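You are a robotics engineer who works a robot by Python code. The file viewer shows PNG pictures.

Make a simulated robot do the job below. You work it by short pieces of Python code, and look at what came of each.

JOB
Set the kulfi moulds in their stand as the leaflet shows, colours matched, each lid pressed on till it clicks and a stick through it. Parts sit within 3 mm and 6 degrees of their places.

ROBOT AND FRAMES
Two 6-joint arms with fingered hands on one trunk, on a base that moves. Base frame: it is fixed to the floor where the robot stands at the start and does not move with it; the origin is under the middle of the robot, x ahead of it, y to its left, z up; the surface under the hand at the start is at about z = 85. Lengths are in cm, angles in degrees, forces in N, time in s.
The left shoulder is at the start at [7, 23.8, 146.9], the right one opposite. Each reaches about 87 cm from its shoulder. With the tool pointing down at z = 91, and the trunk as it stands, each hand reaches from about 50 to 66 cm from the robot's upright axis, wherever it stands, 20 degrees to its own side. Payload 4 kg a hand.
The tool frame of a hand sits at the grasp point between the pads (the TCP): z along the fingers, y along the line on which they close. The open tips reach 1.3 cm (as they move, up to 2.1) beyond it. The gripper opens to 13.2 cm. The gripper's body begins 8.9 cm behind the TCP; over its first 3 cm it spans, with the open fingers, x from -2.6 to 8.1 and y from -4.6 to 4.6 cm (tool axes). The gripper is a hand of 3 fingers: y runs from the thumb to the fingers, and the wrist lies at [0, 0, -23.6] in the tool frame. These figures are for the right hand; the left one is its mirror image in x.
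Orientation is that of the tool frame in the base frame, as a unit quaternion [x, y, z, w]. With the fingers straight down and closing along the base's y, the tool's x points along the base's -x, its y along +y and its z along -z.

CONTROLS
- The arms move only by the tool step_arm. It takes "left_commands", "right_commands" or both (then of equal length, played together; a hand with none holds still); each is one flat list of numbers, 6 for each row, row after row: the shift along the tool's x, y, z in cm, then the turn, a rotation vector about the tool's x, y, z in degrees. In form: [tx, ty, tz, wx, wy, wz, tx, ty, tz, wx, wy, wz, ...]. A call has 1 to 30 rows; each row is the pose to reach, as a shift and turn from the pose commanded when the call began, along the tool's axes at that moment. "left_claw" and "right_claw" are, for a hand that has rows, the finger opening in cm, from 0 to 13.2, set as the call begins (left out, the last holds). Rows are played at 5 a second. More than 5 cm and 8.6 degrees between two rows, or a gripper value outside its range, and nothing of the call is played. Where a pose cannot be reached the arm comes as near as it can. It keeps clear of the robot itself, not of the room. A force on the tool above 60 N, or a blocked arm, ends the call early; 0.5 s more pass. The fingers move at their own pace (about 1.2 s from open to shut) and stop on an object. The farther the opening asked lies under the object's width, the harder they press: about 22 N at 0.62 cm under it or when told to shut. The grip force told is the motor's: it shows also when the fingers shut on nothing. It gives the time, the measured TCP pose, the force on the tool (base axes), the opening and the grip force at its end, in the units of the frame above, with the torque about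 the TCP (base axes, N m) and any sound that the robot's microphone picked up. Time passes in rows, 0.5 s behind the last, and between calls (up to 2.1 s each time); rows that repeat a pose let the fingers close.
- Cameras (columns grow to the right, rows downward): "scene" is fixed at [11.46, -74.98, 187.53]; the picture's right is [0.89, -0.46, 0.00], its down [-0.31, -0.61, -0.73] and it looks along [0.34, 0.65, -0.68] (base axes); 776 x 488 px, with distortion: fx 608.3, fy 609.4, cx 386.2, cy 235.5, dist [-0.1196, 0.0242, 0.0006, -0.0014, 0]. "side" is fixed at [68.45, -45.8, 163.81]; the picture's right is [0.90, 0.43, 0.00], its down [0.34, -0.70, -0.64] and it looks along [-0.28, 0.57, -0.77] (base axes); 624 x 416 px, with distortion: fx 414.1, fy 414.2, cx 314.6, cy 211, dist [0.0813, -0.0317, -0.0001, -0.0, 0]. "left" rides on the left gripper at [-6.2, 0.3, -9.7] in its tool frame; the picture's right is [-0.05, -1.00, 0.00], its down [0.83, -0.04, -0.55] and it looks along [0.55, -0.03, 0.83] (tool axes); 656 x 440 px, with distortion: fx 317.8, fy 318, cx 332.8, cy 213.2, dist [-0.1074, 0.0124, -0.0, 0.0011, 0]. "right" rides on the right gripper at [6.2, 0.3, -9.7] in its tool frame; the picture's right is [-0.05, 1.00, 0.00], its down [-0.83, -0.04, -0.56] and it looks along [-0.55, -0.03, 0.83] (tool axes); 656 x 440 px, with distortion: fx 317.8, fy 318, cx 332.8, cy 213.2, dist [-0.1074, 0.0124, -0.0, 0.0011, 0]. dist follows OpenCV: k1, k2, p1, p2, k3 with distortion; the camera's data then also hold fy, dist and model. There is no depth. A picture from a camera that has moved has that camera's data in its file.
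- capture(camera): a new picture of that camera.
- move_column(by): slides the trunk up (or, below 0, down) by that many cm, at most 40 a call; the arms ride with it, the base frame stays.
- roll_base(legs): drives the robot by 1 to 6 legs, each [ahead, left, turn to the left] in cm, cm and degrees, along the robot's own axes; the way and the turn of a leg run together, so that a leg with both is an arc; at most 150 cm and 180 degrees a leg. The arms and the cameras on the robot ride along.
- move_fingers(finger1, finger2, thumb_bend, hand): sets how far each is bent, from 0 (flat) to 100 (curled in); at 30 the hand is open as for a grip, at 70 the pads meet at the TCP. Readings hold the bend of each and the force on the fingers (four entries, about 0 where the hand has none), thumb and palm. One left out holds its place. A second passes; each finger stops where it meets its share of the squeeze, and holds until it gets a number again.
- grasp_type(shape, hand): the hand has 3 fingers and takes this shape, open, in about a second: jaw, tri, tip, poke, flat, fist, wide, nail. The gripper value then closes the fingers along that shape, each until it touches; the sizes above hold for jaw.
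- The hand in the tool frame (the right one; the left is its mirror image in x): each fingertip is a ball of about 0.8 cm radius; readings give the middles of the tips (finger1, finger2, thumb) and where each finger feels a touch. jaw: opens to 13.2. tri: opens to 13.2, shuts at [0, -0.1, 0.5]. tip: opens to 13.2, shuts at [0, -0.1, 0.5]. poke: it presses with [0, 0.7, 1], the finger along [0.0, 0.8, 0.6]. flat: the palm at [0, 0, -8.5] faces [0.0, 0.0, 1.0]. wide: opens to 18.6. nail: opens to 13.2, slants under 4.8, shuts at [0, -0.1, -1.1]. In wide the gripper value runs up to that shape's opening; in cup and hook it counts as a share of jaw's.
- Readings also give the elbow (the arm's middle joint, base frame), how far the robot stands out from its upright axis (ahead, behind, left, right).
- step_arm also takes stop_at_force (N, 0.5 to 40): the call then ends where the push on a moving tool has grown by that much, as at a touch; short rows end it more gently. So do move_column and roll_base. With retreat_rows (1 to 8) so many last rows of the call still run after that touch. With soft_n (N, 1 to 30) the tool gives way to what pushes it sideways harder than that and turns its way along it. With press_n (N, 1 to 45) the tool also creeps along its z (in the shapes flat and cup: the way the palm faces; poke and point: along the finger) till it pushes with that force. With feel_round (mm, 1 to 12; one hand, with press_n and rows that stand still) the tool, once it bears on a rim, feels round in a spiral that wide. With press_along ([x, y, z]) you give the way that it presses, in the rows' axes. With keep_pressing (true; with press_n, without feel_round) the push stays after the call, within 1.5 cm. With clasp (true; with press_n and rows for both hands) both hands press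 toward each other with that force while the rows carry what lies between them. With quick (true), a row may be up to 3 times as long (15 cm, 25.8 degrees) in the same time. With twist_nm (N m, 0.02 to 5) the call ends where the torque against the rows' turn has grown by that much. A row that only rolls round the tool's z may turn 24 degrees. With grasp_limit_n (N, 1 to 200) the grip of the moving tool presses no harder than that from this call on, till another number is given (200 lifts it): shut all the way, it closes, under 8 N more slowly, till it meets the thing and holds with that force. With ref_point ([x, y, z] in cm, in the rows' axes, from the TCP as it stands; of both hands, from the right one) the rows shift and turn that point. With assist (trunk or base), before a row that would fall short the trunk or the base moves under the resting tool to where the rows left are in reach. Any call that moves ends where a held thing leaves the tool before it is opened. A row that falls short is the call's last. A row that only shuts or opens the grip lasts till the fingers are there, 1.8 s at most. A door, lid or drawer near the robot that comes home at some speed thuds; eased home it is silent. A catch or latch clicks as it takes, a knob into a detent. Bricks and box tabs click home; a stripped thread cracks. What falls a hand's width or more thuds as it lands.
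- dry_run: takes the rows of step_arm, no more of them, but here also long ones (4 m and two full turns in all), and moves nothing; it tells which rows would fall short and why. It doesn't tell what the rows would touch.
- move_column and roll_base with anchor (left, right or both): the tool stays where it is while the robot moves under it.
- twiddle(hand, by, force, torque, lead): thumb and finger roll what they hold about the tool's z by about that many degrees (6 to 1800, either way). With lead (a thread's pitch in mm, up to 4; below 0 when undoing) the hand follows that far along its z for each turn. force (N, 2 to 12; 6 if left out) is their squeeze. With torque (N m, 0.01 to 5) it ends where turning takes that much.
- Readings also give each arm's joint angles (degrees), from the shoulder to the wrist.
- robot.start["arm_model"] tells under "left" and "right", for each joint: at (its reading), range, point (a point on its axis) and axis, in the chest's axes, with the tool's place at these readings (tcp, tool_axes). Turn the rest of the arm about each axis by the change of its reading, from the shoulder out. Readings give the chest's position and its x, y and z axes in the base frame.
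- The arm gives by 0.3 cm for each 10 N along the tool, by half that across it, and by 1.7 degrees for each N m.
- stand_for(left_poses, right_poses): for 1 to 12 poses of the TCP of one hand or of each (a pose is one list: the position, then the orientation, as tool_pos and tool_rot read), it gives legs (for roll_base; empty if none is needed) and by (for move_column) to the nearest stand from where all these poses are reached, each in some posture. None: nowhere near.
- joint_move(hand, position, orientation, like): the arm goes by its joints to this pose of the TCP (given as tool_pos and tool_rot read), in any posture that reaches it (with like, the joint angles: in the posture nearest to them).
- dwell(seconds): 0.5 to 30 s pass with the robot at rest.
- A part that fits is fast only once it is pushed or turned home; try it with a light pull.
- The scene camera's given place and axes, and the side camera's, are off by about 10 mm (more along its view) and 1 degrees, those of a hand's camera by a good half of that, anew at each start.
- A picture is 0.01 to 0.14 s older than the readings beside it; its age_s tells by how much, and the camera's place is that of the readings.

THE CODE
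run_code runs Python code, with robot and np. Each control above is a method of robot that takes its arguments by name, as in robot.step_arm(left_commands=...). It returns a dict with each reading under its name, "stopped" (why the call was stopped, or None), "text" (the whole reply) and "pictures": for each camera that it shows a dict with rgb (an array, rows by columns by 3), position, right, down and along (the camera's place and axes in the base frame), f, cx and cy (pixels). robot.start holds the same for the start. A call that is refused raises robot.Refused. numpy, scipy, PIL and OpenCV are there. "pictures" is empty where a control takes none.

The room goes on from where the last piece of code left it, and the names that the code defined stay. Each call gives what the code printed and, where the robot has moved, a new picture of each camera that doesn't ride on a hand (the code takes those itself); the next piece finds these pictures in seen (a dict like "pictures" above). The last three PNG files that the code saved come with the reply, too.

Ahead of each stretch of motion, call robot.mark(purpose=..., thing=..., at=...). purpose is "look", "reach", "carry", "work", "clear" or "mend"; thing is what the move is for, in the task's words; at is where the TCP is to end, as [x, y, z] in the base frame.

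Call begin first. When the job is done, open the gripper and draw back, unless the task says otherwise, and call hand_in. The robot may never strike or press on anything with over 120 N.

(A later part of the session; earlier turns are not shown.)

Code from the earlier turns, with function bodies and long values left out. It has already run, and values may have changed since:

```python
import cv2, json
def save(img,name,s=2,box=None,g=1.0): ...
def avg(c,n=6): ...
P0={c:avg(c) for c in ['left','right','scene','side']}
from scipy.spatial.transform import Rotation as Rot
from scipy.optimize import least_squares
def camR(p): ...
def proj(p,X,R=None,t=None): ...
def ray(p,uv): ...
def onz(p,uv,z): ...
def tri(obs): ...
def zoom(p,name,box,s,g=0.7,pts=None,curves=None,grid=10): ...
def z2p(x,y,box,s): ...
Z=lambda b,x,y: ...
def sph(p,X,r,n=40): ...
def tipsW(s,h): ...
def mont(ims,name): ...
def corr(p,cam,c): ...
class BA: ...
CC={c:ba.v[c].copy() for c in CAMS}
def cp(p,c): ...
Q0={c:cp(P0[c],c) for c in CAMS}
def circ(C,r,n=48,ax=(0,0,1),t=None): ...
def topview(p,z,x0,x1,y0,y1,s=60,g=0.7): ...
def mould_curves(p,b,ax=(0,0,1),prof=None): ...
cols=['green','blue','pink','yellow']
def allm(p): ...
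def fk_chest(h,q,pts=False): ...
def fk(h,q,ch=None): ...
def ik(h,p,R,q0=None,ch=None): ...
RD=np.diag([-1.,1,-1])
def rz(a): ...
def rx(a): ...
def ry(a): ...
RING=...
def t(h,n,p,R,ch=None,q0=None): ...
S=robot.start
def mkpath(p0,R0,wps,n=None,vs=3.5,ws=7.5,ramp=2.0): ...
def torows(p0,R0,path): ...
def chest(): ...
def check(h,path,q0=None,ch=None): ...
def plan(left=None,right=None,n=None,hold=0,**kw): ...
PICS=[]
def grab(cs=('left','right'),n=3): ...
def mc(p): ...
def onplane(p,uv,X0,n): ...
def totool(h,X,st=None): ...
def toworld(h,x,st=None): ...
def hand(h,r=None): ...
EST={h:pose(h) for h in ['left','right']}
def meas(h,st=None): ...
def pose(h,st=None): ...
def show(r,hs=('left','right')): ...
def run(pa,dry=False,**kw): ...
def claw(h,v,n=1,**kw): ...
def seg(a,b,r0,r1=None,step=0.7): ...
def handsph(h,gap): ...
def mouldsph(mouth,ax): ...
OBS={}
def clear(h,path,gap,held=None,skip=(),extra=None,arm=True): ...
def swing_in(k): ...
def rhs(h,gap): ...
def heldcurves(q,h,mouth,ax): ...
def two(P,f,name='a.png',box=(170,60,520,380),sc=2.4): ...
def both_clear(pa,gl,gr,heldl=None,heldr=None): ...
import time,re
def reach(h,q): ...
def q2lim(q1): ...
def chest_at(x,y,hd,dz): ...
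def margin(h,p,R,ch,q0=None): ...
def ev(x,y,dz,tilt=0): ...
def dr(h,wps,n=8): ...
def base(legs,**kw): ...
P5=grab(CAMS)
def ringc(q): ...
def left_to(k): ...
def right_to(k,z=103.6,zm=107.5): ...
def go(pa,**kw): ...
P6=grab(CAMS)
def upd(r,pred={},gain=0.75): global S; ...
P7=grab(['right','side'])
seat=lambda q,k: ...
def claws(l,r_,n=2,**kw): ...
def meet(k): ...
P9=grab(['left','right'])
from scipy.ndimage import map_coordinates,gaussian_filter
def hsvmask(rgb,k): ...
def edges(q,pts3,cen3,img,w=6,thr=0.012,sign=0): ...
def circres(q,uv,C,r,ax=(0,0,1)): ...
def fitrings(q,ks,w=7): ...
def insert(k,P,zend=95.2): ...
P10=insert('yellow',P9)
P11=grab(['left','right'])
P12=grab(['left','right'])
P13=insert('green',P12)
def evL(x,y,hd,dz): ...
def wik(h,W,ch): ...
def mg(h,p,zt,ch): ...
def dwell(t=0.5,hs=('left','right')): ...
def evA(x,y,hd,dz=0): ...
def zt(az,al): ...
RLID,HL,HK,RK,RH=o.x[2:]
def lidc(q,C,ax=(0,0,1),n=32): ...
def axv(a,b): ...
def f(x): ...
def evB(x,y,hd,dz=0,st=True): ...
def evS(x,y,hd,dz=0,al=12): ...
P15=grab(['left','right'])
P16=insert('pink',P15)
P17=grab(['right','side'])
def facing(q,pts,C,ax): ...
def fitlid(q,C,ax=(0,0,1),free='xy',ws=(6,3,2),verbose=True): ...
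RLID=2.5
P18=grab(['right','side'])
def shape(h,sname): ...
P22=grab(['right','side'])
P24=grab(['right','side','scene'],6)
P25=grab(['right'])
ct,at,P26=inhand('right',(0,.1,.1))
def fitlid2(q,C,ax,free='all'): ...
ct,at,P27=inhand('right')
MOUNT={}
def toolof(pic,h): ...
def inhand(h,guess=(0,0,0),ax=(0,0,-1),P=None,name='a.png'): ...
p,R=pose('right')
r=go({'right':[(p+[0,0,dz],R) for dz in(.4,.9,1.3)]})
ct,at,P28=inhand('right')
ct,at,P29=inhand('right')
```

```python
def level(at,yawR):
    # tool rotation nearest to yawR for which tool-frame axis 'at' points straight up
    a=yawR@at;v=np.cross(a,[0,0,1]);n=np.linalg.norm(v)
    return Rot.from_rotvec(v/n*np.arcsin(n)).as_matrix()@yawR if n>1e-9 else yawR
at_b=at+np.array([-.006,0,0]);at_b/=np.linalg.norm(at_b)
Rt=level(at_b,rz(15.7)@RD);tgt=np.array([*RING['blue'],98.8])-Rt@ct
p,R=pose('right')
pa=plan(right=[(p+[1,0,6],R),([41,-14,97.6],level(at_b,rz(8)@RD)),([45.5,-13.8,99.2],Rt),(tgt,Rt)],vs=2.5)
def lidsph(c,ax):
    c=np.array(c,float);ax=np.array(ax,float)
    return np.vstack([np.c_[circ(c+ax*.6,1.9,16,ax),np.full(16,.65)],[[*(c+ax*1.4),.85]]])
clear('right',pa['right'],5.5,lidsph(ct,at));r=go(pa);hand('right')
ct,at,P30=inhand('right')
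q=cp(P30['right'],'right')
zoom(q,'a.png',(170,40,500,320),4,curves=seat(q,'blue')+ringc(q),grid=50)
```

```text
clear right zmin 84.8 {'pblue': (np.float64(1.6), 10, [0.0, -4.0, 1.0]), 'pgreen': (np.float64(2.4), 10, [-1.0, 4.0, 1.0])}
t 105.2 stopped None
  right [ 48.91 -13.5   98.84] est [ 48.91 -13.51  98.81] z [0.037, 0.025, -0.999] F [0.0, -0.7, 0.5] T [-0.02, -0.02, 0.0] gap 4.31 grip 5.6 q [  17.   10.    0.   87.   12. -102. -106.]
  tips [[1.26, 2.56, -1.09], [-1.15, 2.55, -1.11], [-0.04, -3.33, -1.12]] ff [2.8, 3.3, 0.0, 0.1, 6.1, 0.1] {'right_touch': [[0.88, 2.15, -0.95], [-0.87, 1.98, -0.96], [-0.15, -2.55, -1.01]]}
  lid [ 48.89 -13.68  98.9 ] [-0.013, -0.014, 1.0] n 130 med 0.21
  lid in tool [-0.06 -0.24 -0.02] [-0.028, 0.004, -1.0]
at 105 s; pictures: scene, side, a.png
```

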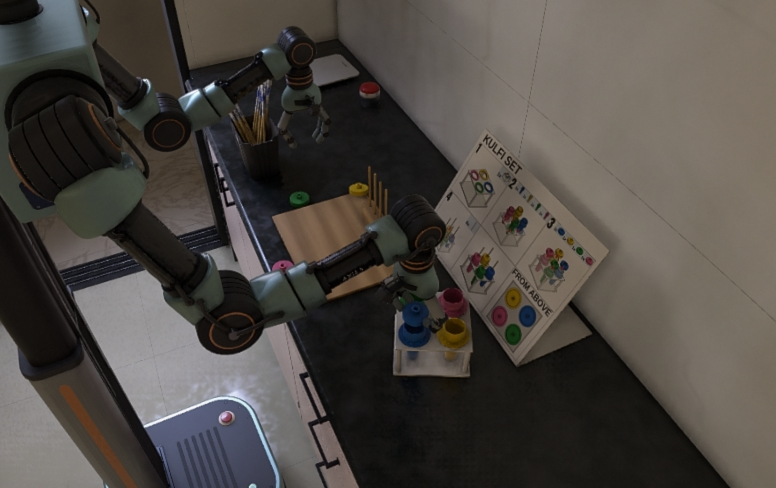

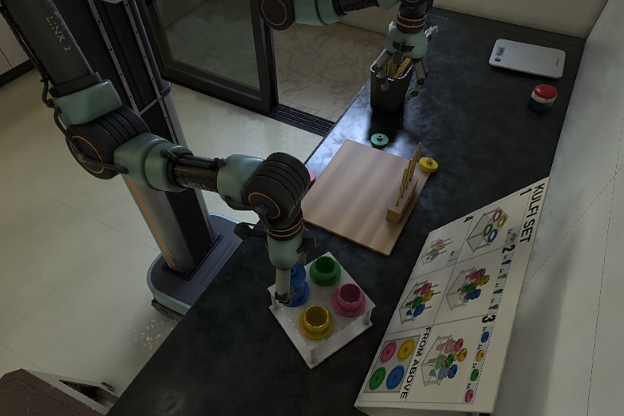

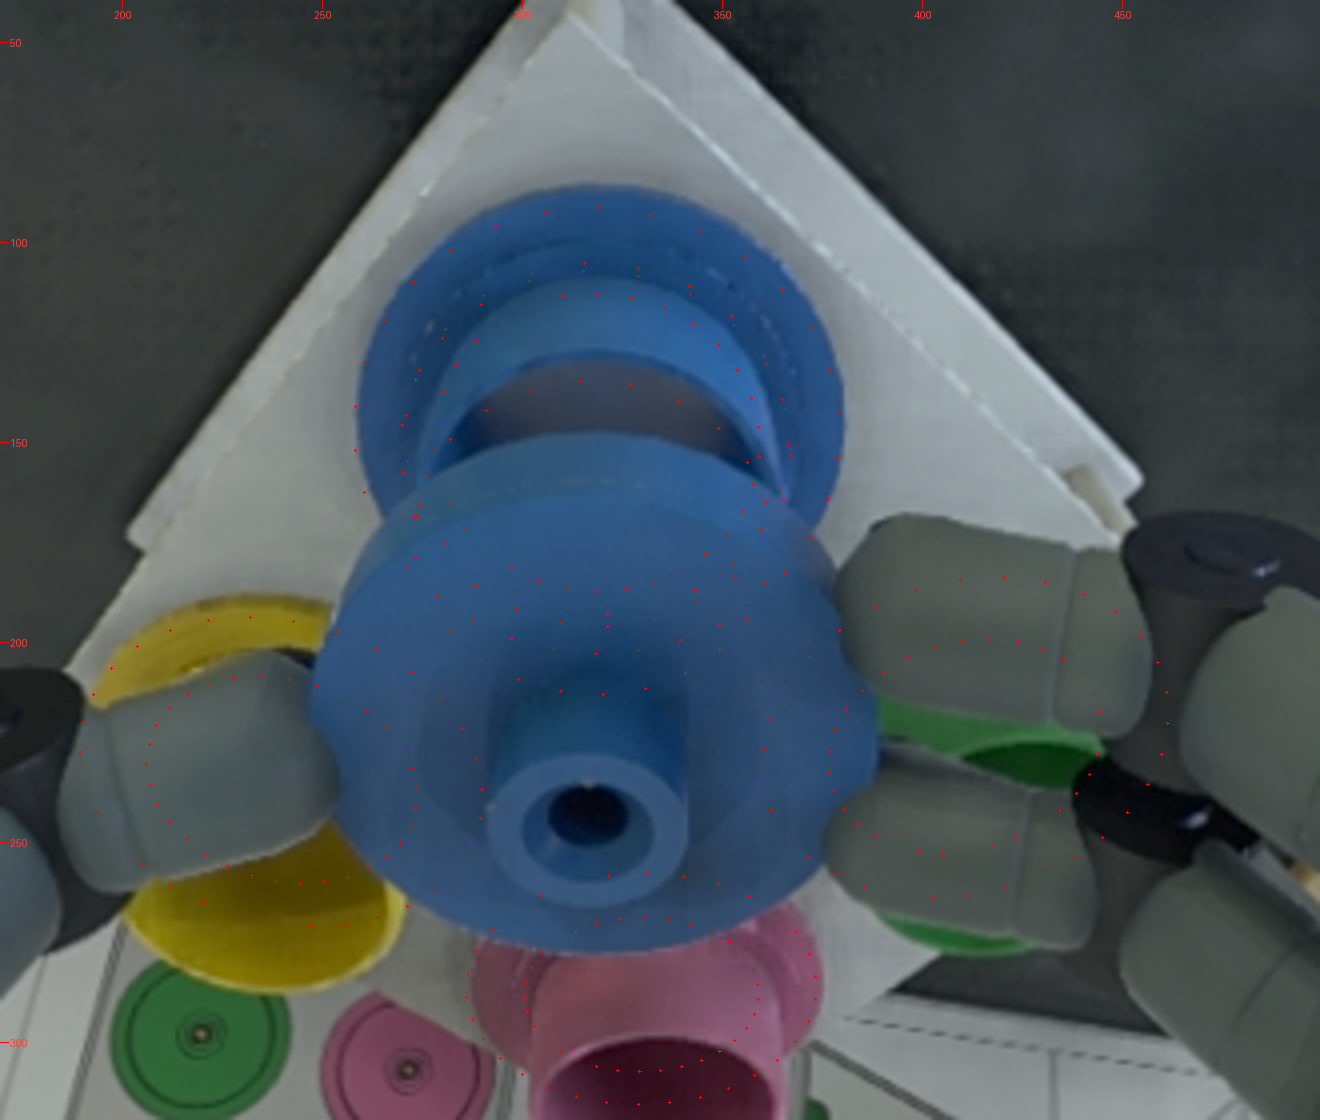

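```python
def toolavg(P,h):
    p1,R1=toolof(P[h],h);p2,R2=meas(h,P['S'])
    return (p1+p2)/2,Rot.from_matrix([R1,R2]).mean().as_matrix()
def camat(pic,h,p,R,c):
    q=dict(pic);q['position']=p+R@MOUNT[h][0];q['right'],q['down'],q['along']=(R@MOUNT[h][1]).T
    return corr(q,h,c)
def cq(P,h):return camat(P[h],h,*toolavg(P,h),CC[h])
P0['S']=robot.start
def ringedges(q,ks,off=(0,0),w=3):
    out={}
    for k in ks:
        C=np.array([*(RING[k]+off),93.8]);m=gaussian_filter(hsvmask(q['rgb'],k),.5)
        uv=edges(q,circ(C,3.1,50),C,m,w,.05,-1)
        if len(uv)==0:continue
        X=onplane(q,uv,C,(0,0,1));o=proj(q,C+(X-C)*1.07);ok=(o[:,0]>1)&(o[:,0]<654)&(o[:,1]>1)&(o[:,1]<438)
        o=np.clip(o,0,[655,439]).round().astype(int);px=q['rgb'][o[:,1],o[:,0]].astype(float)
        ok&=(px.max(1)-px.min(1)<.2*px.max(1))
        if ok.sum()>4:out[k]=(uv[ok],facing(q,X[ok],C,np.array([0,0,1.]))>0)
    return out
ba2=BA();ba2.add('mount',CC['right']);c0=CC['right'].copy()
ba2.res.append(('pm',lambda v:(v['mount']-c0)/np.array([.15,.15,.15,.35,.35,.3])))
ba2.add('stand',[*np.mean(list(RING.values()),0),-29.3,7.45]);ba2.add('ring',[93.8,3.1,.3]);ba2.add('lid',[2.5,1.2,2.2,.8]);ba2.add('zc',[85.05])
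ba2.res.append(('pz',lambda v:np.array([(v['zc'][0]-85.06)/.05,(v['ring'][2]-.3)/.1])))
def ringsof(st):
    R=rz(st[2])[:2,:2];return {k:st[:2]+R@(np.array(o)*st[3]/2) for k,o in{'blue':(-1,-1),'yellow':(1,-1),'pink':(1,1),'green':(-1,1)}.items()}
def noisy(P,h,n):
    p,R=toolavg(P,h);return p+n[:3],Rot.from_rotvec(np.radians(n[3:])).as_matrix()@R
def addpic(B,name,P,h):
    B.add(name,np.zeros(6));B.res.append(('n'+name,lambda v:v[name]/np.array([.08,.08,.08,.15,.15,.15])))
    p,R=toolavg(P,h);pic={k:v for k,v in P[h].items() if k!='rgb'}
    return lambda v:camat(pic,h,p+v[name][:3],Rot.from_rotvec(np.radians(v[name][3:])).as_matrix()@R,v['mount'])
for nm,P in dict(P0=P0,P6=P6,P7=P7,P9=P9,P10=P10,P12=P12,P13=P13,P15=P15,P16=P16,P30=P30).items():
    q=cq(P,'right');off=fitrings(q,cols)[0];E=ringedges(q,cols,off);print(nm,off,{k:len(e[0]) for k,e in E.items()})
    g=addpic(ba2,nm,P,'right')
    def res(v,g=g,E=E):
        q=g(v);RS=ringsof(v['stand']);z,r,t_=v['ring'];o=[]
        for k,(uv,fa) in E.items():
            if fa.any():o.append(circres(q,uv[fa],np.array([*RS[k],z-t_]),r))
            if(~fa).any():o.append(circres(q,uv[~fa],np.array([*RS[k],z]),r))
        return np.concatenate(o)/.6
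    ba2.res.append((nm,res))
def lidedges(q,c,a=np.array([0,0,1.])):
    img=gaussian_filter((q['rgb']/255.)**.6,(.6,.6,0));E=[]
    for i,(hh,r,n) in enumerate([(HL,RLID,50),(HK,RK,20),(0,RLID,50)]):
        uv=edges(q,circ(c+a*hh,r,n,a),c+a*hh,img,2,.012)
        if hh==0 and len(uv):uv=uv[facing(q,onplane(q,uv,c,a),c,a)>.2]
        E.append(uv)
    return E
ba2.add('L1',[34.9,-5.45]);ba2.add('L2',[35.15,-14.05])
for nm,P,L_ in [('P17',P17,'L1'),('P18',P18,'L1'),('P22',P22,'L2'),('P24',P24,'L2'),('P25',P25,'L2')]:
    q=cq(P,'right');c,a=fitlid2(q,[*ba2.v[L_],85],(0,0,1),free='xyz');E=lidedges(q,c);g=addpic(ba2,nm,P,'right')
    def res(v,g=g,E=E,L_=L_):
        q=g(v);r,h1,h2,rk=v['lid'];z=v['zc'][0]
        return np.concatenate([circres(q,uv,np.array([*v[L_],z+hh]),rr) for uv,(hh,rr) in zip(E,[(h1,r),(h2,rk),(0,r)]) if len(uv)])/.6
    ba2.res.append((nm,res))
t0=time.time();print(ba2.solve(loss='cauchy'),time.time()-t0)
np.set_printoptions(precision=3)
for k in ba2.v:print(k,ba2.v[k],ba2.sd[k] if k[0]!='P' else '')
print(c0,ringsof(ba2.v['stand']));np.set_printoptions(precision=2)
```

```text
P0 [-0.06 -0.  ] {'green': 28, 'blue': 50, 'pink': 35, 'yellow': 37}
P6 [0.07 0.06] {'green': 23, 'blue': 33, 'pink': 18}
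P7 [-0.11  0.1 ] {'green': 12, 'blue': 15, 'pink': 32, 'yellow': 29}
P9 [-0.15  0.02] {'green': 49, 'blue': 26, 'pink': 23, 'yellow': 33}
P10 [-0.16  0.08] {'green': 29, 'blue': 23, 'pink': 12, 'yellow': 19}
P12 [0.08 0.05] {'green': 30, 'blue': 43, 'pink': 7, 'yellow': 26}
P13 [-0.16 -0.08] {'green': 22, 'blue': 27, 'pink': 21, 'yellow': 12}
P15 [-0.15  0.08] {'green': 25, 'pink': 32, 'yellow': 48}
P16 [-0.09 -0.03] {'green': 25, 'pink': 21, 'yellow': 30}
P30 [-0.15  0.01] {'blue': 32, 'pink': 19, 'yellow': 8}
  lid [35.   -5.45 84.92] [0.0, 0.0, 1.0] n 140 med 0.15
  lid [34.96 -5.43 84.99] [0.0, 0.0, 1.0] n 142 med 0.17
  lid [ 35.28 -14.17  84.76] [0.0, 0.0, 1.0] n 133 med 0.18
  lid [ 35.3  -14.    84.88] [0.0, 0.0, 1.0] n 136 med 0.14
  lid [ 35.17 -14.03  84.9 ] [0.0, 0.0, 1.0] n 145 med 0.21
136.36208513707038 148.60135960578918
mount [ 0.314  0.035 -0.461  0.446 -0.31  -0.002] [0.14  0.134 0.122 0.077 0.15  0.206]
stand [ 53.848 -12.417 -29.396   7.373] [0.152 0.147 0.247 0.036]
ring [93.886  3.063  0.294] [0.138 0.015 0.019]
lid [2.444 1.191 2.178 0.799] [0.02  0.017 0.023 0.007]
zc [85.061] [0.049]
P0 [-0.015  0.053  0.002  0.062 -0.068  0.045] 
P6 [-0.094 -0.012 -0.027 -0.023  0.064  0.019] 
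P7 [ 0.022 -0.075  0.068 -0.055 -0.031  0.086] 
P9 [ 0.068  0.036 -0.002  0.059  0.004  0.125] 
P10 [ 0.023 -0.053 -0.056  0.169  0.002 -0.045] 
P12 [-0.12  -0.02   0.007 -0.04   0.134  0.145] 
P13 [ 0.053  0.053 -0.037 -0.097 -0.048  0.012] 
P15 [ 0.025 -0.076  0.013 -0.047  0.038 -0.318] 
P16 [-0.077  0.02  -0.004 -0.062  0.04  -0.169] 
P30 [ 0.026  0.049  0.044 -0.021 -0.035 -0.142] 
L1 [34.8   -5.511] [0.164 0.155]
L2 [ 35.06 -14.08] [0.164 0.154]
P17 [-0.007  0.011 -0.036  0.015  0.029  0.   ] 
P18 [ 0.007 -0.011 -0.064  0.009 -0.035  0.   ] 
P22 [ 0.002 -0.     0.051  0.029  0.007  0.001] 
P24 [-0.052 -0.008 -0.007 -0.007 -0.019  0.001] 
P25 [ 0.048  0.008  0.052  0.035  0.001 -0.   ] 
[ 0.339  0.009 -0.504  0.018 -0.057  0.047] {'blue': array([ 48.827, -13.819]), 'yellow': array([ 55.25 , -17.438]), 'pink': array([ 58.869, -11.015]), 'green': array([52.446, -7.396])}
at 105 s; pictures: none, as the robot has not moved
```

```python
CC['right']=ba2.v['mount'].copy();RING=ringsof(ba2.v['stand']);ZR,RR_,_=ba2.v['ring'];RLID,HL,HK,RK=ba2.v['lid']
def fitcirc(q,C,r,free,ws=(4,2.5,2),sel=None,ax=(0,0,1),n=72,img=None,sign=0,thr=.012):
    x=np.r_[C,r].astype(float);ax=np.array(ax,float)
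    if img is None:img=gaussian_filter((q['rgb']/255.)**.6,(.5,.5,0))
    for w in ws:
        uv=edges(q,circ(x[:3],x[3],n,ax),x[:3],img,w,thr,sign)
        if sel is not None:uv=uv[sel(uv)]
        def f(y):
            z=x.copy();z[free]=y;return circres(q,uv,z[:3],z[3],ax)
        o=least_squares(f,x[free],loss='cauchy',f_scale=.4);x[free]=o.x
    return x,len(uv),np.median(np.abs(o.fun))
ims=[]
for nm,P,k in[('P7',P7,'blue'),('P10',P10,'yellow'),('P13',P13,'green'),('P16',P16,'pink')]:
    p,R=noisy(P,'right',ba2.v[nm]);q=camat(P['right'],'right',p,R,CC['right'])
    xo,n1,m1=fitcirc(q,[*RING[k],96.35],2.0,[0,1,3],ws=(3,1.5,1.2));xi,n2,m2=fitcirc(q,[*xo[:2],96.35],xo[3]-.13,[0,1,3],ws=(1.5,1.2))
    print(nm,xo[:2]-RING[k],xo[3].round(3),n1,m1.round(2),xi[:2]-RING[k],xi[3].round(3),n2,m2.round(2),'tool',(xo[:3]-p)@R)
    ims.append(zoom(q,None,(255,110,400,270),5,curves=[proj(q,circ(x[:3],x[3],36)) for x in(xo,xi)],grid=50))
mont([ims[:2],ims[2:]],'b.png')
def inhand(h,guess=(0,0,0),ax=(0,0,-1),P=None,name='a.png'):
    P=P or grab([h]);q=cq(P,h);p,R=toolavg(P,h)
    c,a=fitlid2(q,p+R@np.array(guess,float),R@np.array(ax,float))
    ct,at=(c-p)@R,a@R;print('  lid in tool',ct,at.round(3).tolist())
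    if name:zoom(q,name,(170,60,500,320),4,curves=lidc(q,c,a),grid=50)
    return ct,at,P
inhand('right',P=P25,name=None);inhand('right',P=P26,name=None);inhand('right',P=P29,name=None)
ct,at,_=inhand('right',P=P30)
```

```text
P7 [-0.04  0.02] 1.98 15 0.04 [-0.05  0.03] 1.855 13 0.04 tool [ 0.    0.08 -0.53]
P10 [0.02 0.01] 1.957 21 0.04 [0.02 0.01] 1.82 5 0.02 tool [ 0.06 -0.06 -0.81]
P13 [ 0.02 -0.03] 1.985 15 0.02 [ 0.01 -0.04] 1.855 13 0.03 tool [ 0.23  0.18 -0.71]
P16 [0.01 0.06] 1.984 16 0.05 [0.03 0.05] 1.861 6 0.04 tool [ 0.18 -0.04 -0.65]
  lid [ 35.01 -14.09  85.01] [0.0, 0.002, 1.0] n 144 med 0.11
  lid in tool [0.18 0.05 0.07] [-0.0, 0.006, -1.0]
  lid [ 35.12 -14.25  85.14] [-0.003, 0.015, 1.0] n 138 med 0.14
  lid in tool [ 0.08 -0.21 -0.24] [0.001, 0.022, -1.0]
  lid [ 35.17 -14.37  86.13] [0.049, -0.011, 0.999] n 129 med 0.15
  lid in tool [ 0.13 -0.28 -0.17] [-0.049, 0.016, -0.999]
  lid [ 48.82 -13.8   98.98] [-0.003, -0.009, 1.0] n 132 med 0.21
  lid in tool [ 0.1  -0.29 -0.13] [-0.038, 0.007, -0.999]
at 105 s; pictures: b.png, a.png
```

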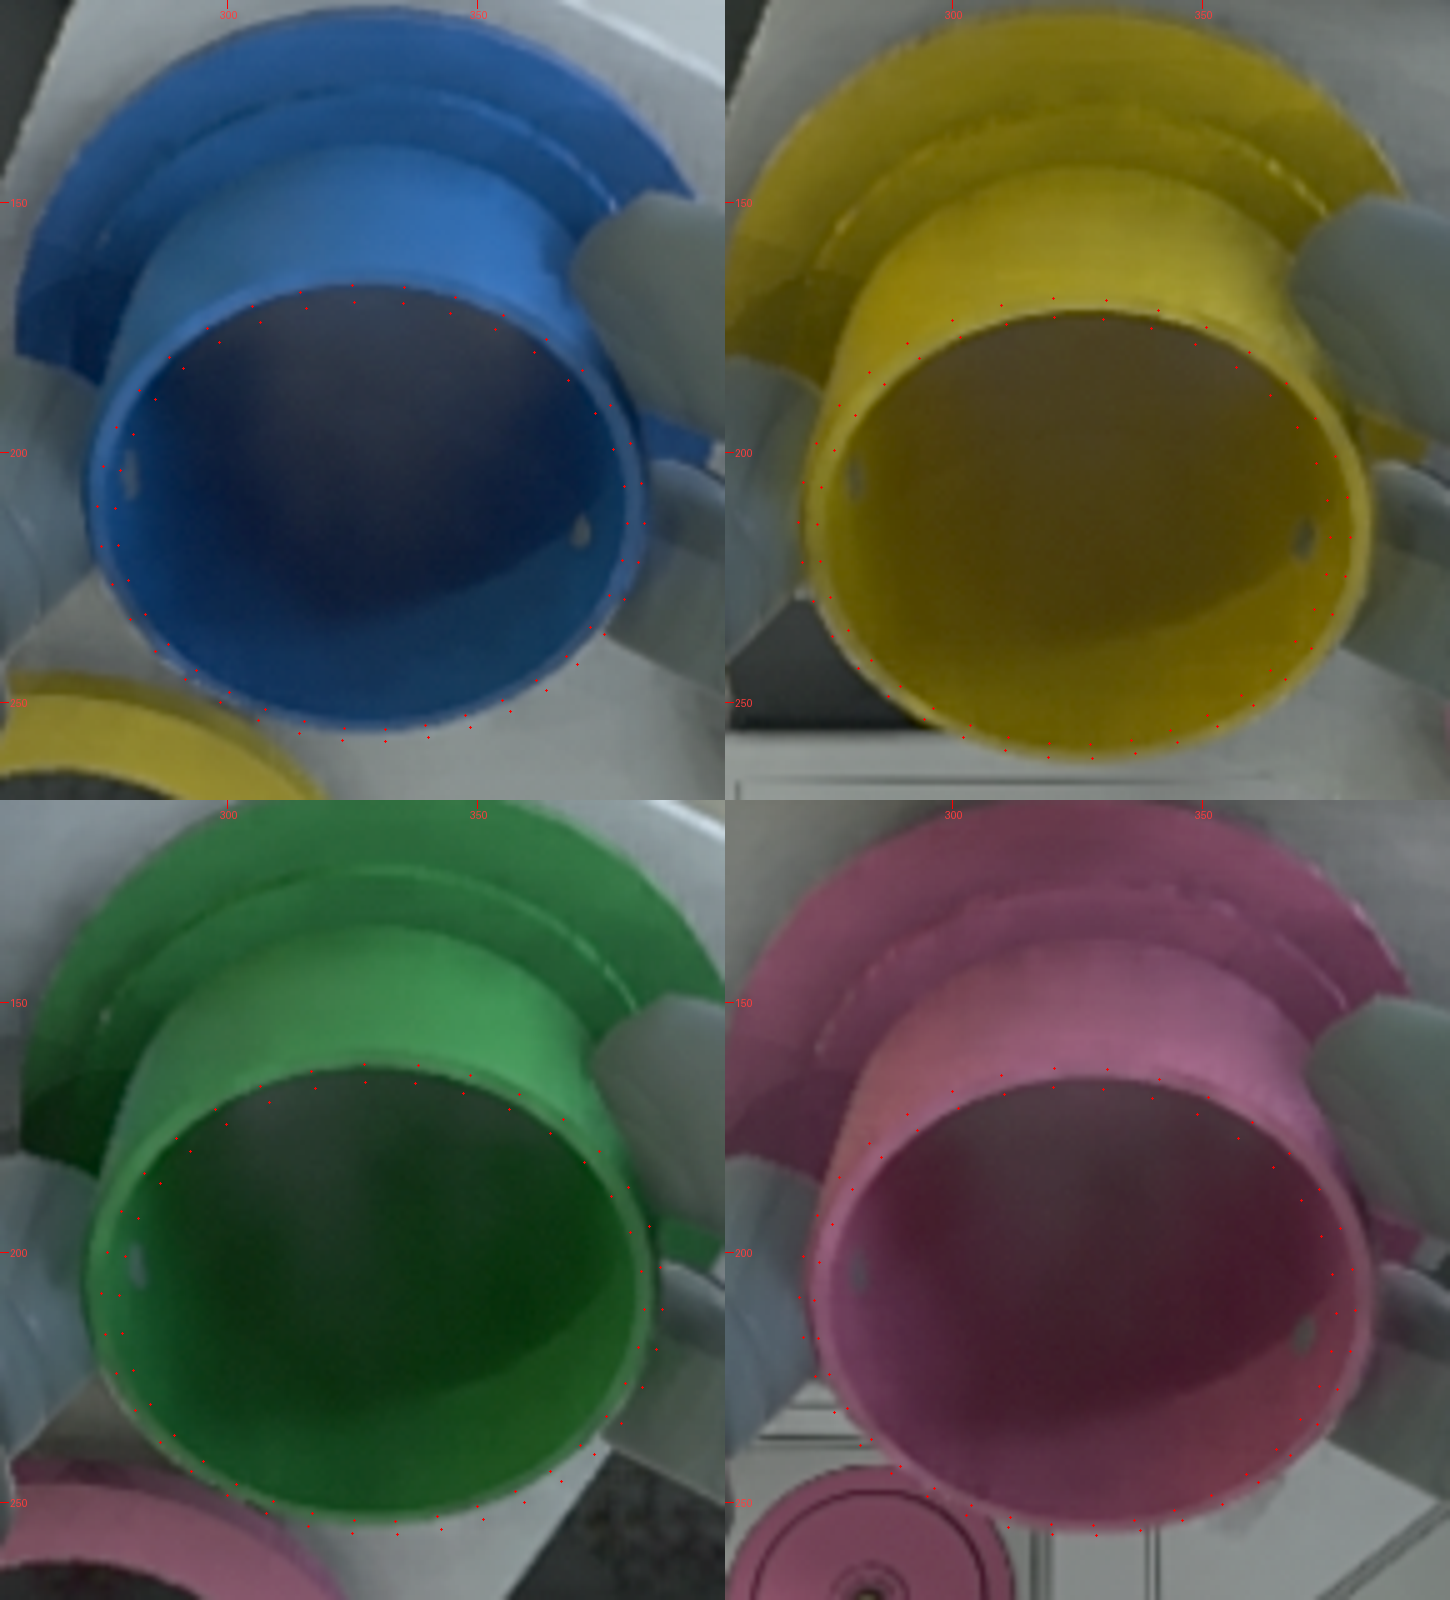

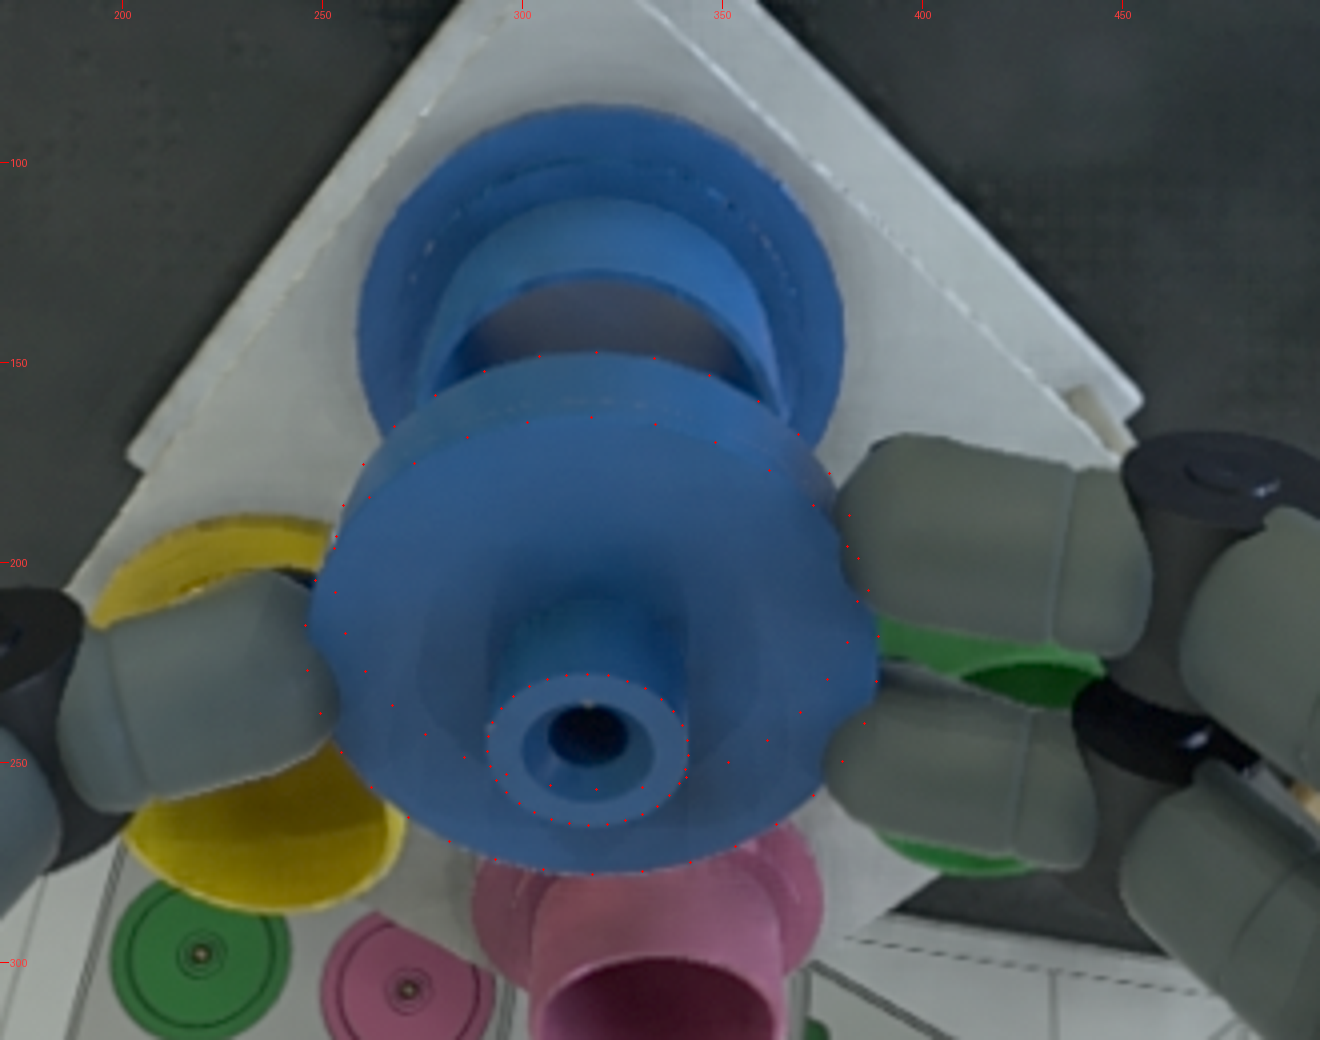

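```python
p,R=toolavg(P30,'right');EST['right']=(p,R)
Rt=level(at,R);off=-ba2.v['P30'][:2]
tg=lambda z:(np.array([*(RING['blue']+off),z])-Rt@ct,Rt)
r=go(plan(right=[tg(97),tg(95.0)],vs=.35,ramp=1),stop_at_force=2.5);hand('right')
ct2,at2,P31=inhand('right',ct,at)
```

```text
t 108.3 stopped stopped in row 13 (right hand): the force on the tool changed by as much as was asked; the commanded pose now lies on the row's line, as far along as the tool got
  right [ 49.01 -13.57  95.2 ] est [ 48.97 -13.57  95.14] z [0.036, 0.019, -0.999] F [-0.2, 0.6, -0.1] T [-0.03, 0.01, 0.01] gap 4.32 grip 6.3 q [  17.    9.    0.   81.   10.  -96. -107.]
  extra {'heard': 'snap', 'stopped in row 13 (right hand)': "the force on the tool changed by as much as was asked; the commanded pose now lies on the row's line, as far along as the tool got"}
  tips [[1.26, 2.56, -1.09], [-1.15, 2.55, -1.11], [-0.04, -3.33, -1.12]] ff [3.1, 3.4, 0.1, 0.0, 6.4, 0.0] {'right_touch': [[0.91, 2.05, -1.03], [-0.94, 1.96, -0.96], [-0.16, -2.5, -1.05]]}
  lid [ 48.97 -13.9   95.32] [0.009, 0.007, 1.0] n 125 med 0.20
  lid in tool [ 0.11 -0.3  -0.16] [-0.048, 0.011, -0.999]
at 108 s; pictures: scene, side, a.png
```

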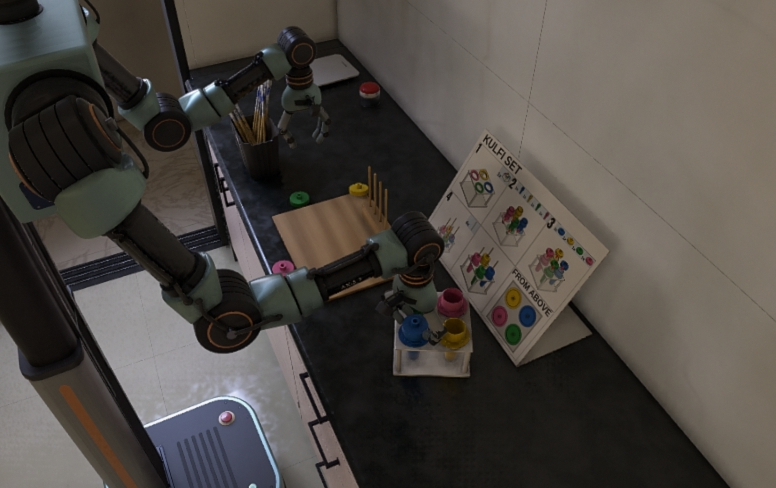

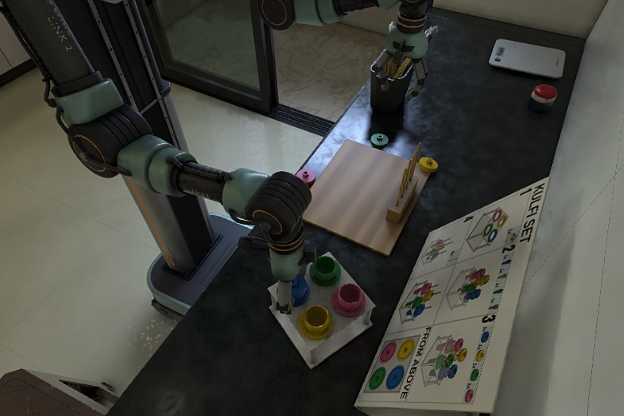

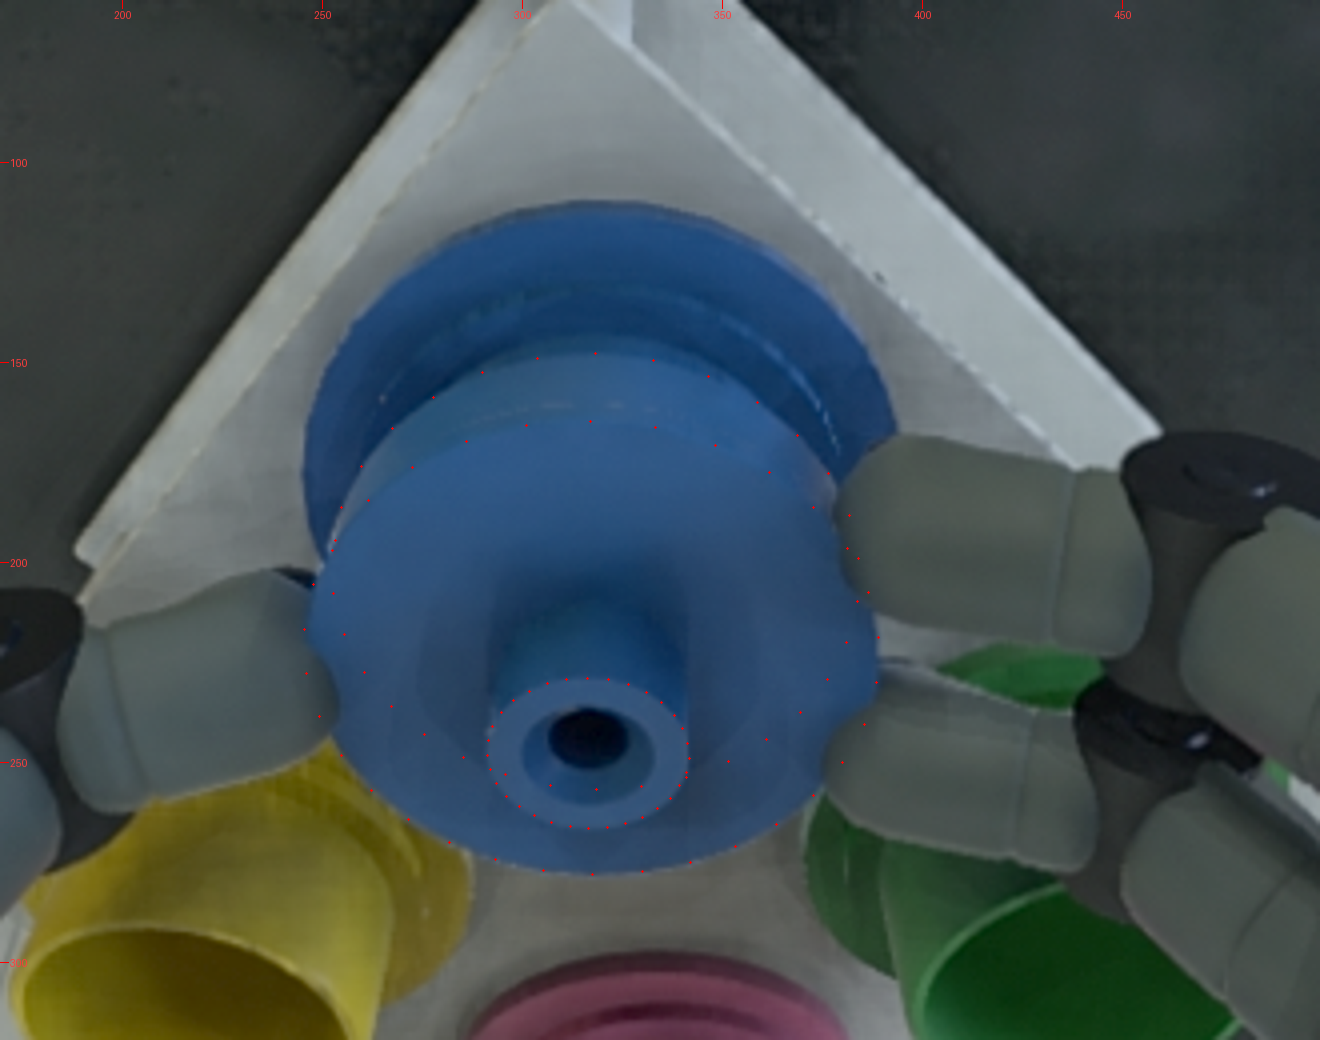

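```python
robot.mark(purpose='work',thing='blue lid',at=pose('right')[0].tolist())
p,R=pose('right')
r=go({'right':[(p+[0,0,-dz],R) for dz in(.1,.2,.3,.4,.5)]},stop_at_force=7);hand('right')
ct3,at3,P32=inhand('right',ct,at,name=None)
p,R=pose('right')
r=go({'right':[(p+[0,0,dz],R) for dz in(.25,.5,.7)]},stop_at_force=4);hand('right')
ct4,at4,P33=inhand('right',ct,at,name=None)
mont([[zoom(P['right'],None,(225,90,425,290),3.2,grid=50) for P in(P31,P32,P33)]],'a.png')
```

```text
t 109.5 stopped None
  right [ 48.89 -13.59  95.02] est [ 48.91 -13.58  94.92] z [0.038, 0.015, -0.999] F [-1.5, -0.5, 5.7] T [-0.01, -0.01, -0.01] gap 4.33 grip 6.1 q [  17.    9.    0.   81.   10.  -96. -107.]
  tips [[1.21, 2.64, -1.24], [-1.22, 2.54, -1.28], [-0.04, -3.33, -1.12]] ff [3.9, 3.9, 0.0, 0.0, 7.5, 0.0] {'right_touch': [[0.86, 2.16, -1.13], [-0.86, 2.01, -0.97], [-0.16, -2.58, -1.09]]}
  lid [ 48.91 -13.91  95.39] [0.008, 0.011, 1.0] n 129 med 0.24
  lid in tool [ 0.13 -0.32 -0.3 ] [-0.052, 0.013, -0.999]
t 110.6 stopped None
  right [ 48.91 -13.58  95.43] est [ 48.91 -13.58  95.48] z [0.036, 0.017, -0.999] F [-0.5, 0.1, -0.6] T [0.0, -0.01, 0.0] gap 4.34 grip 5.6 q [  17.   10.    0.   82.   10.  -96. -107.]
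  tips [[1.18, 2.62, -1.07], [-1.2, 2.63, -1.1], [-0.04, -3.33, -1.12]] ff [3.0, 3.2, 0.0, 0.0, 6.1, 0.1] {'right_touch': [[0.85, 2.15, -1.08], [-1.0, 2.05, -0.84], [-0.07, -2.57, -0.99]]}
  lid [ 48.93 -13.93  95.63] [0.004, -0.001, 1.0] n 123 med 0.19
  lid in tool [ 0.1  -0.3  -0.15] [-0.042, 0.005, -0.999]
at 111 s; pictures: scene, side, a.png
```

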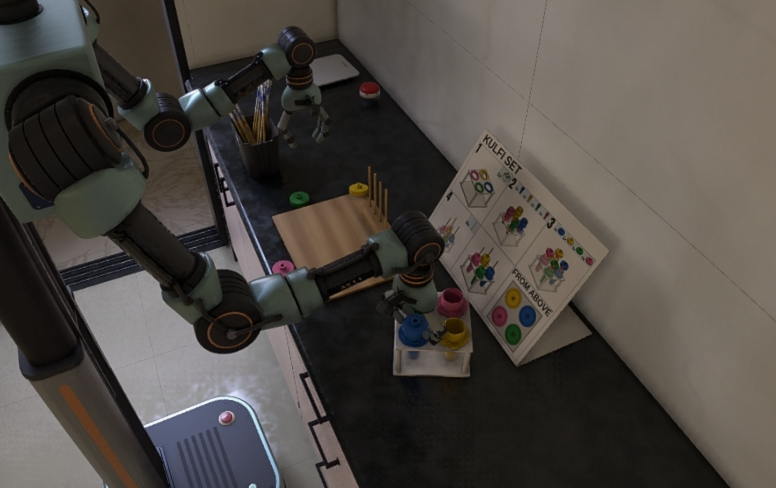

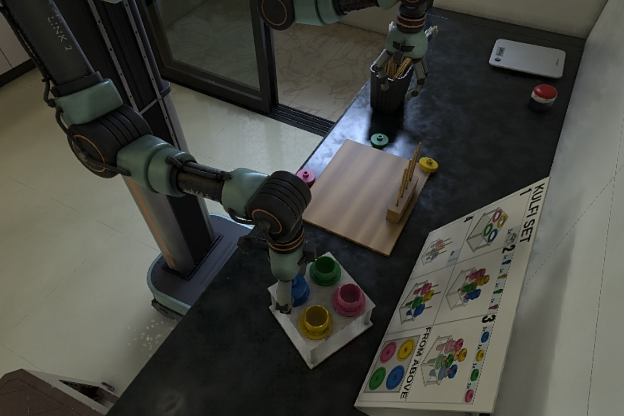

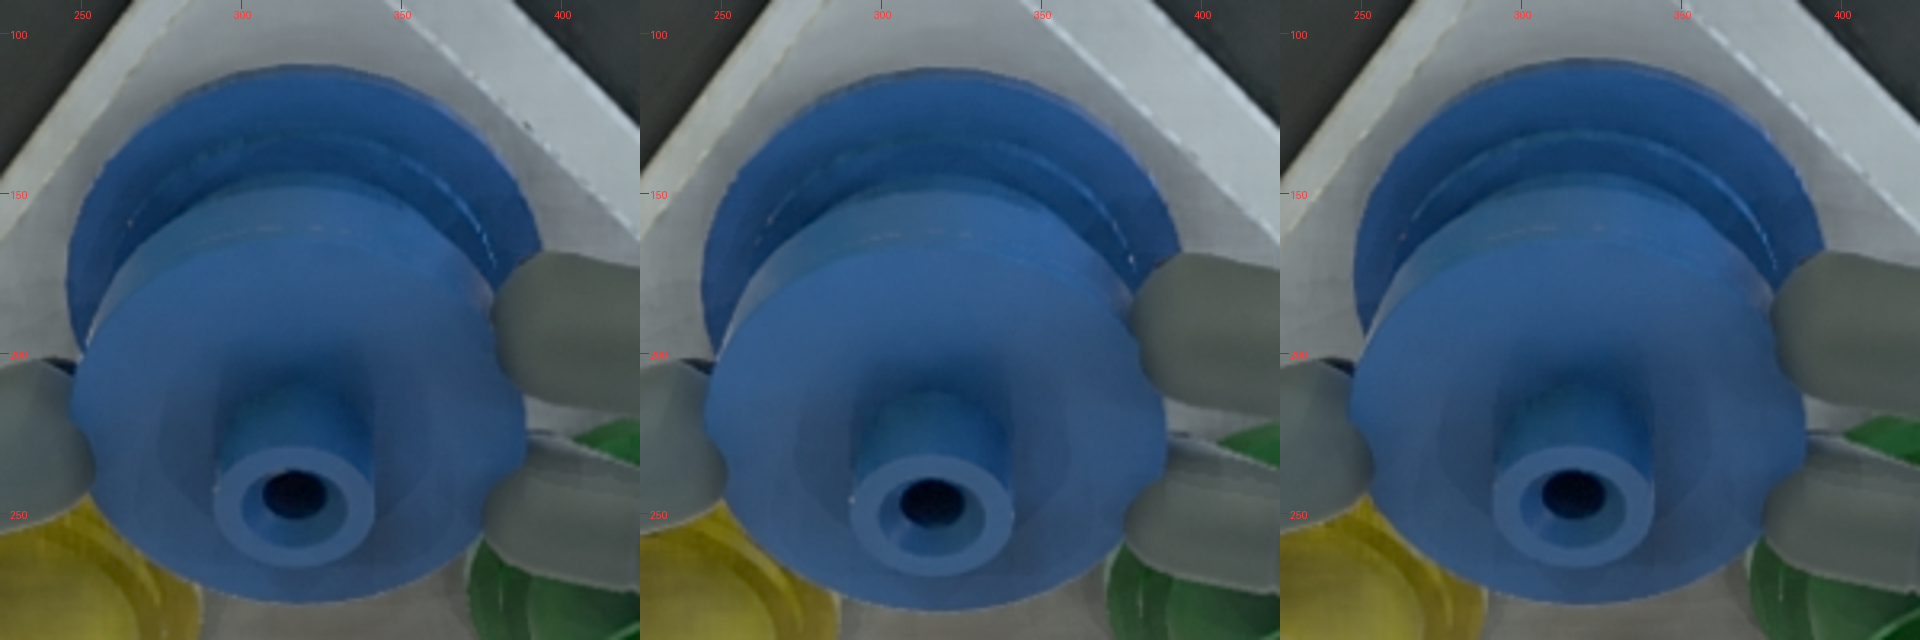

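```python
robot.mark(purpose='clear',thing='blue lid',at=[45,-17,101])
p,R=pose('right')
go({'right':[(p+[0,0,-dz],R) for dz in(.2,.38)]})
claw('right',5.9)
OBS['lblue']=lidsph([*RING['blue'],95.33],(0,0,1))
for z in(0,45,75):print(z,onz(Q0['side'],[(28,370),(100,400),(118,412),(0,378)],z).round(0).tolist())
p,R=pose('right')
pa=plan(right=[(p+[0,0,3.3],R),([47,-17,101],rz(10)@RD),([45.5,-21,102],ry(-8)@RD)])
clear('right',pa['right'],6.5);go(pa)
P34=grab(['right','side','scene'])
q=cq(P34,'right');zoom(q,'a.png',(0,0,656,440),2,curves=lidc(q,[*RING['blue'],95.33]),grid=50)
zoom(P5['left'],'b.png',(380,220,656,440),4,grid=50)
```

```text
t 111.3 stopped None
  right [ 48.8  -13.48  95.04] est [ 48.83 -13.51  95.05] z [0.036, 0.017, -0.999] F [0.1, 0.7, 2.2] T [-0.01, 0.01, 0.04] gap 4.34 grip 5.9 q [  17.    9.    0.   81.   10.  -96. -107.]
t 112.8 stopped None
  right [ 49.04 -13.57  95.06] est [ 48.99 -13.55  95.06] z [0.036, 0.017, -0.999] F [0.0, -0.8, -0.4] T [0.02, -0.01, -0.01] gap 5.92 grip 0.0 q [  17.    9.    0.   81.   10.  -96. -107.]
  extra {'left_mean force': [-0.21, -0.05, -0.1], 'right_mean force': [0.25, -0.26, 0.55]}
  tips [[1.18, 3.84, -0.31], [-1.25, 3.84, -0.33], [-0.02, -3.78, -0.49]] ff [0.0, 0.1, 0.0, 0.1, 0.0, 0.0] {}
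0 [[-53.0, -42.0, 0.0], [-21.0, -39.0, 0.0], [-12.0, -40.0, 0.0], [-60.0, -49.0, 0.0]]
45 [[-19.0, -43.0, 45.0], [4.0, -41.0, 45.0], [10.0, -41.0, 45.0], [-24.0, -48.0, 45.0]]
75 [[3.0, -44.0, 75.0], [20.0, -42.0, 75.0], [25.0, -43.0, 75.0], [-1.0, -47.0, 75.0]]
  clear right zmin 94.1 {'ringgreen': (np.float64(1.0), 0, [-1.0, 4.0, 1.0]), 'ringblue': (np.float64(0.7), 0, [0.0, -4.0, 1.0]), 'ringyellow': (np.float64(1.9), 0, [0.0, -4.0, 1.0]), 'pblue': (np.float64(0.8), 0, [0.0, -4.0, 1.0]), 'pyellow': (np.float64(2.2), 0, [0.0, -4.0, 1.0]), 'pgreen': (np.float64(1.1), 0, [-1.0, 4.0, 1.0]), 'lblue': (np.float64(0.5), 0, [0.0, -4.0, 1.0])}
t 114.6 stopped None
  right [ 45.5  -20.96 101.99] est [ 45.5  -20.97 101.99] z [0.136, 0.002, -0.991] F [-1.2, 0.7, -0.9] T [0.05, 0.0, 0.0] gap 5.91 grip 0.1 q [  8.  27.   0. 100.  28. -99. -85.]
at 115 s; pictures: scene, side, a.png, b.png
```

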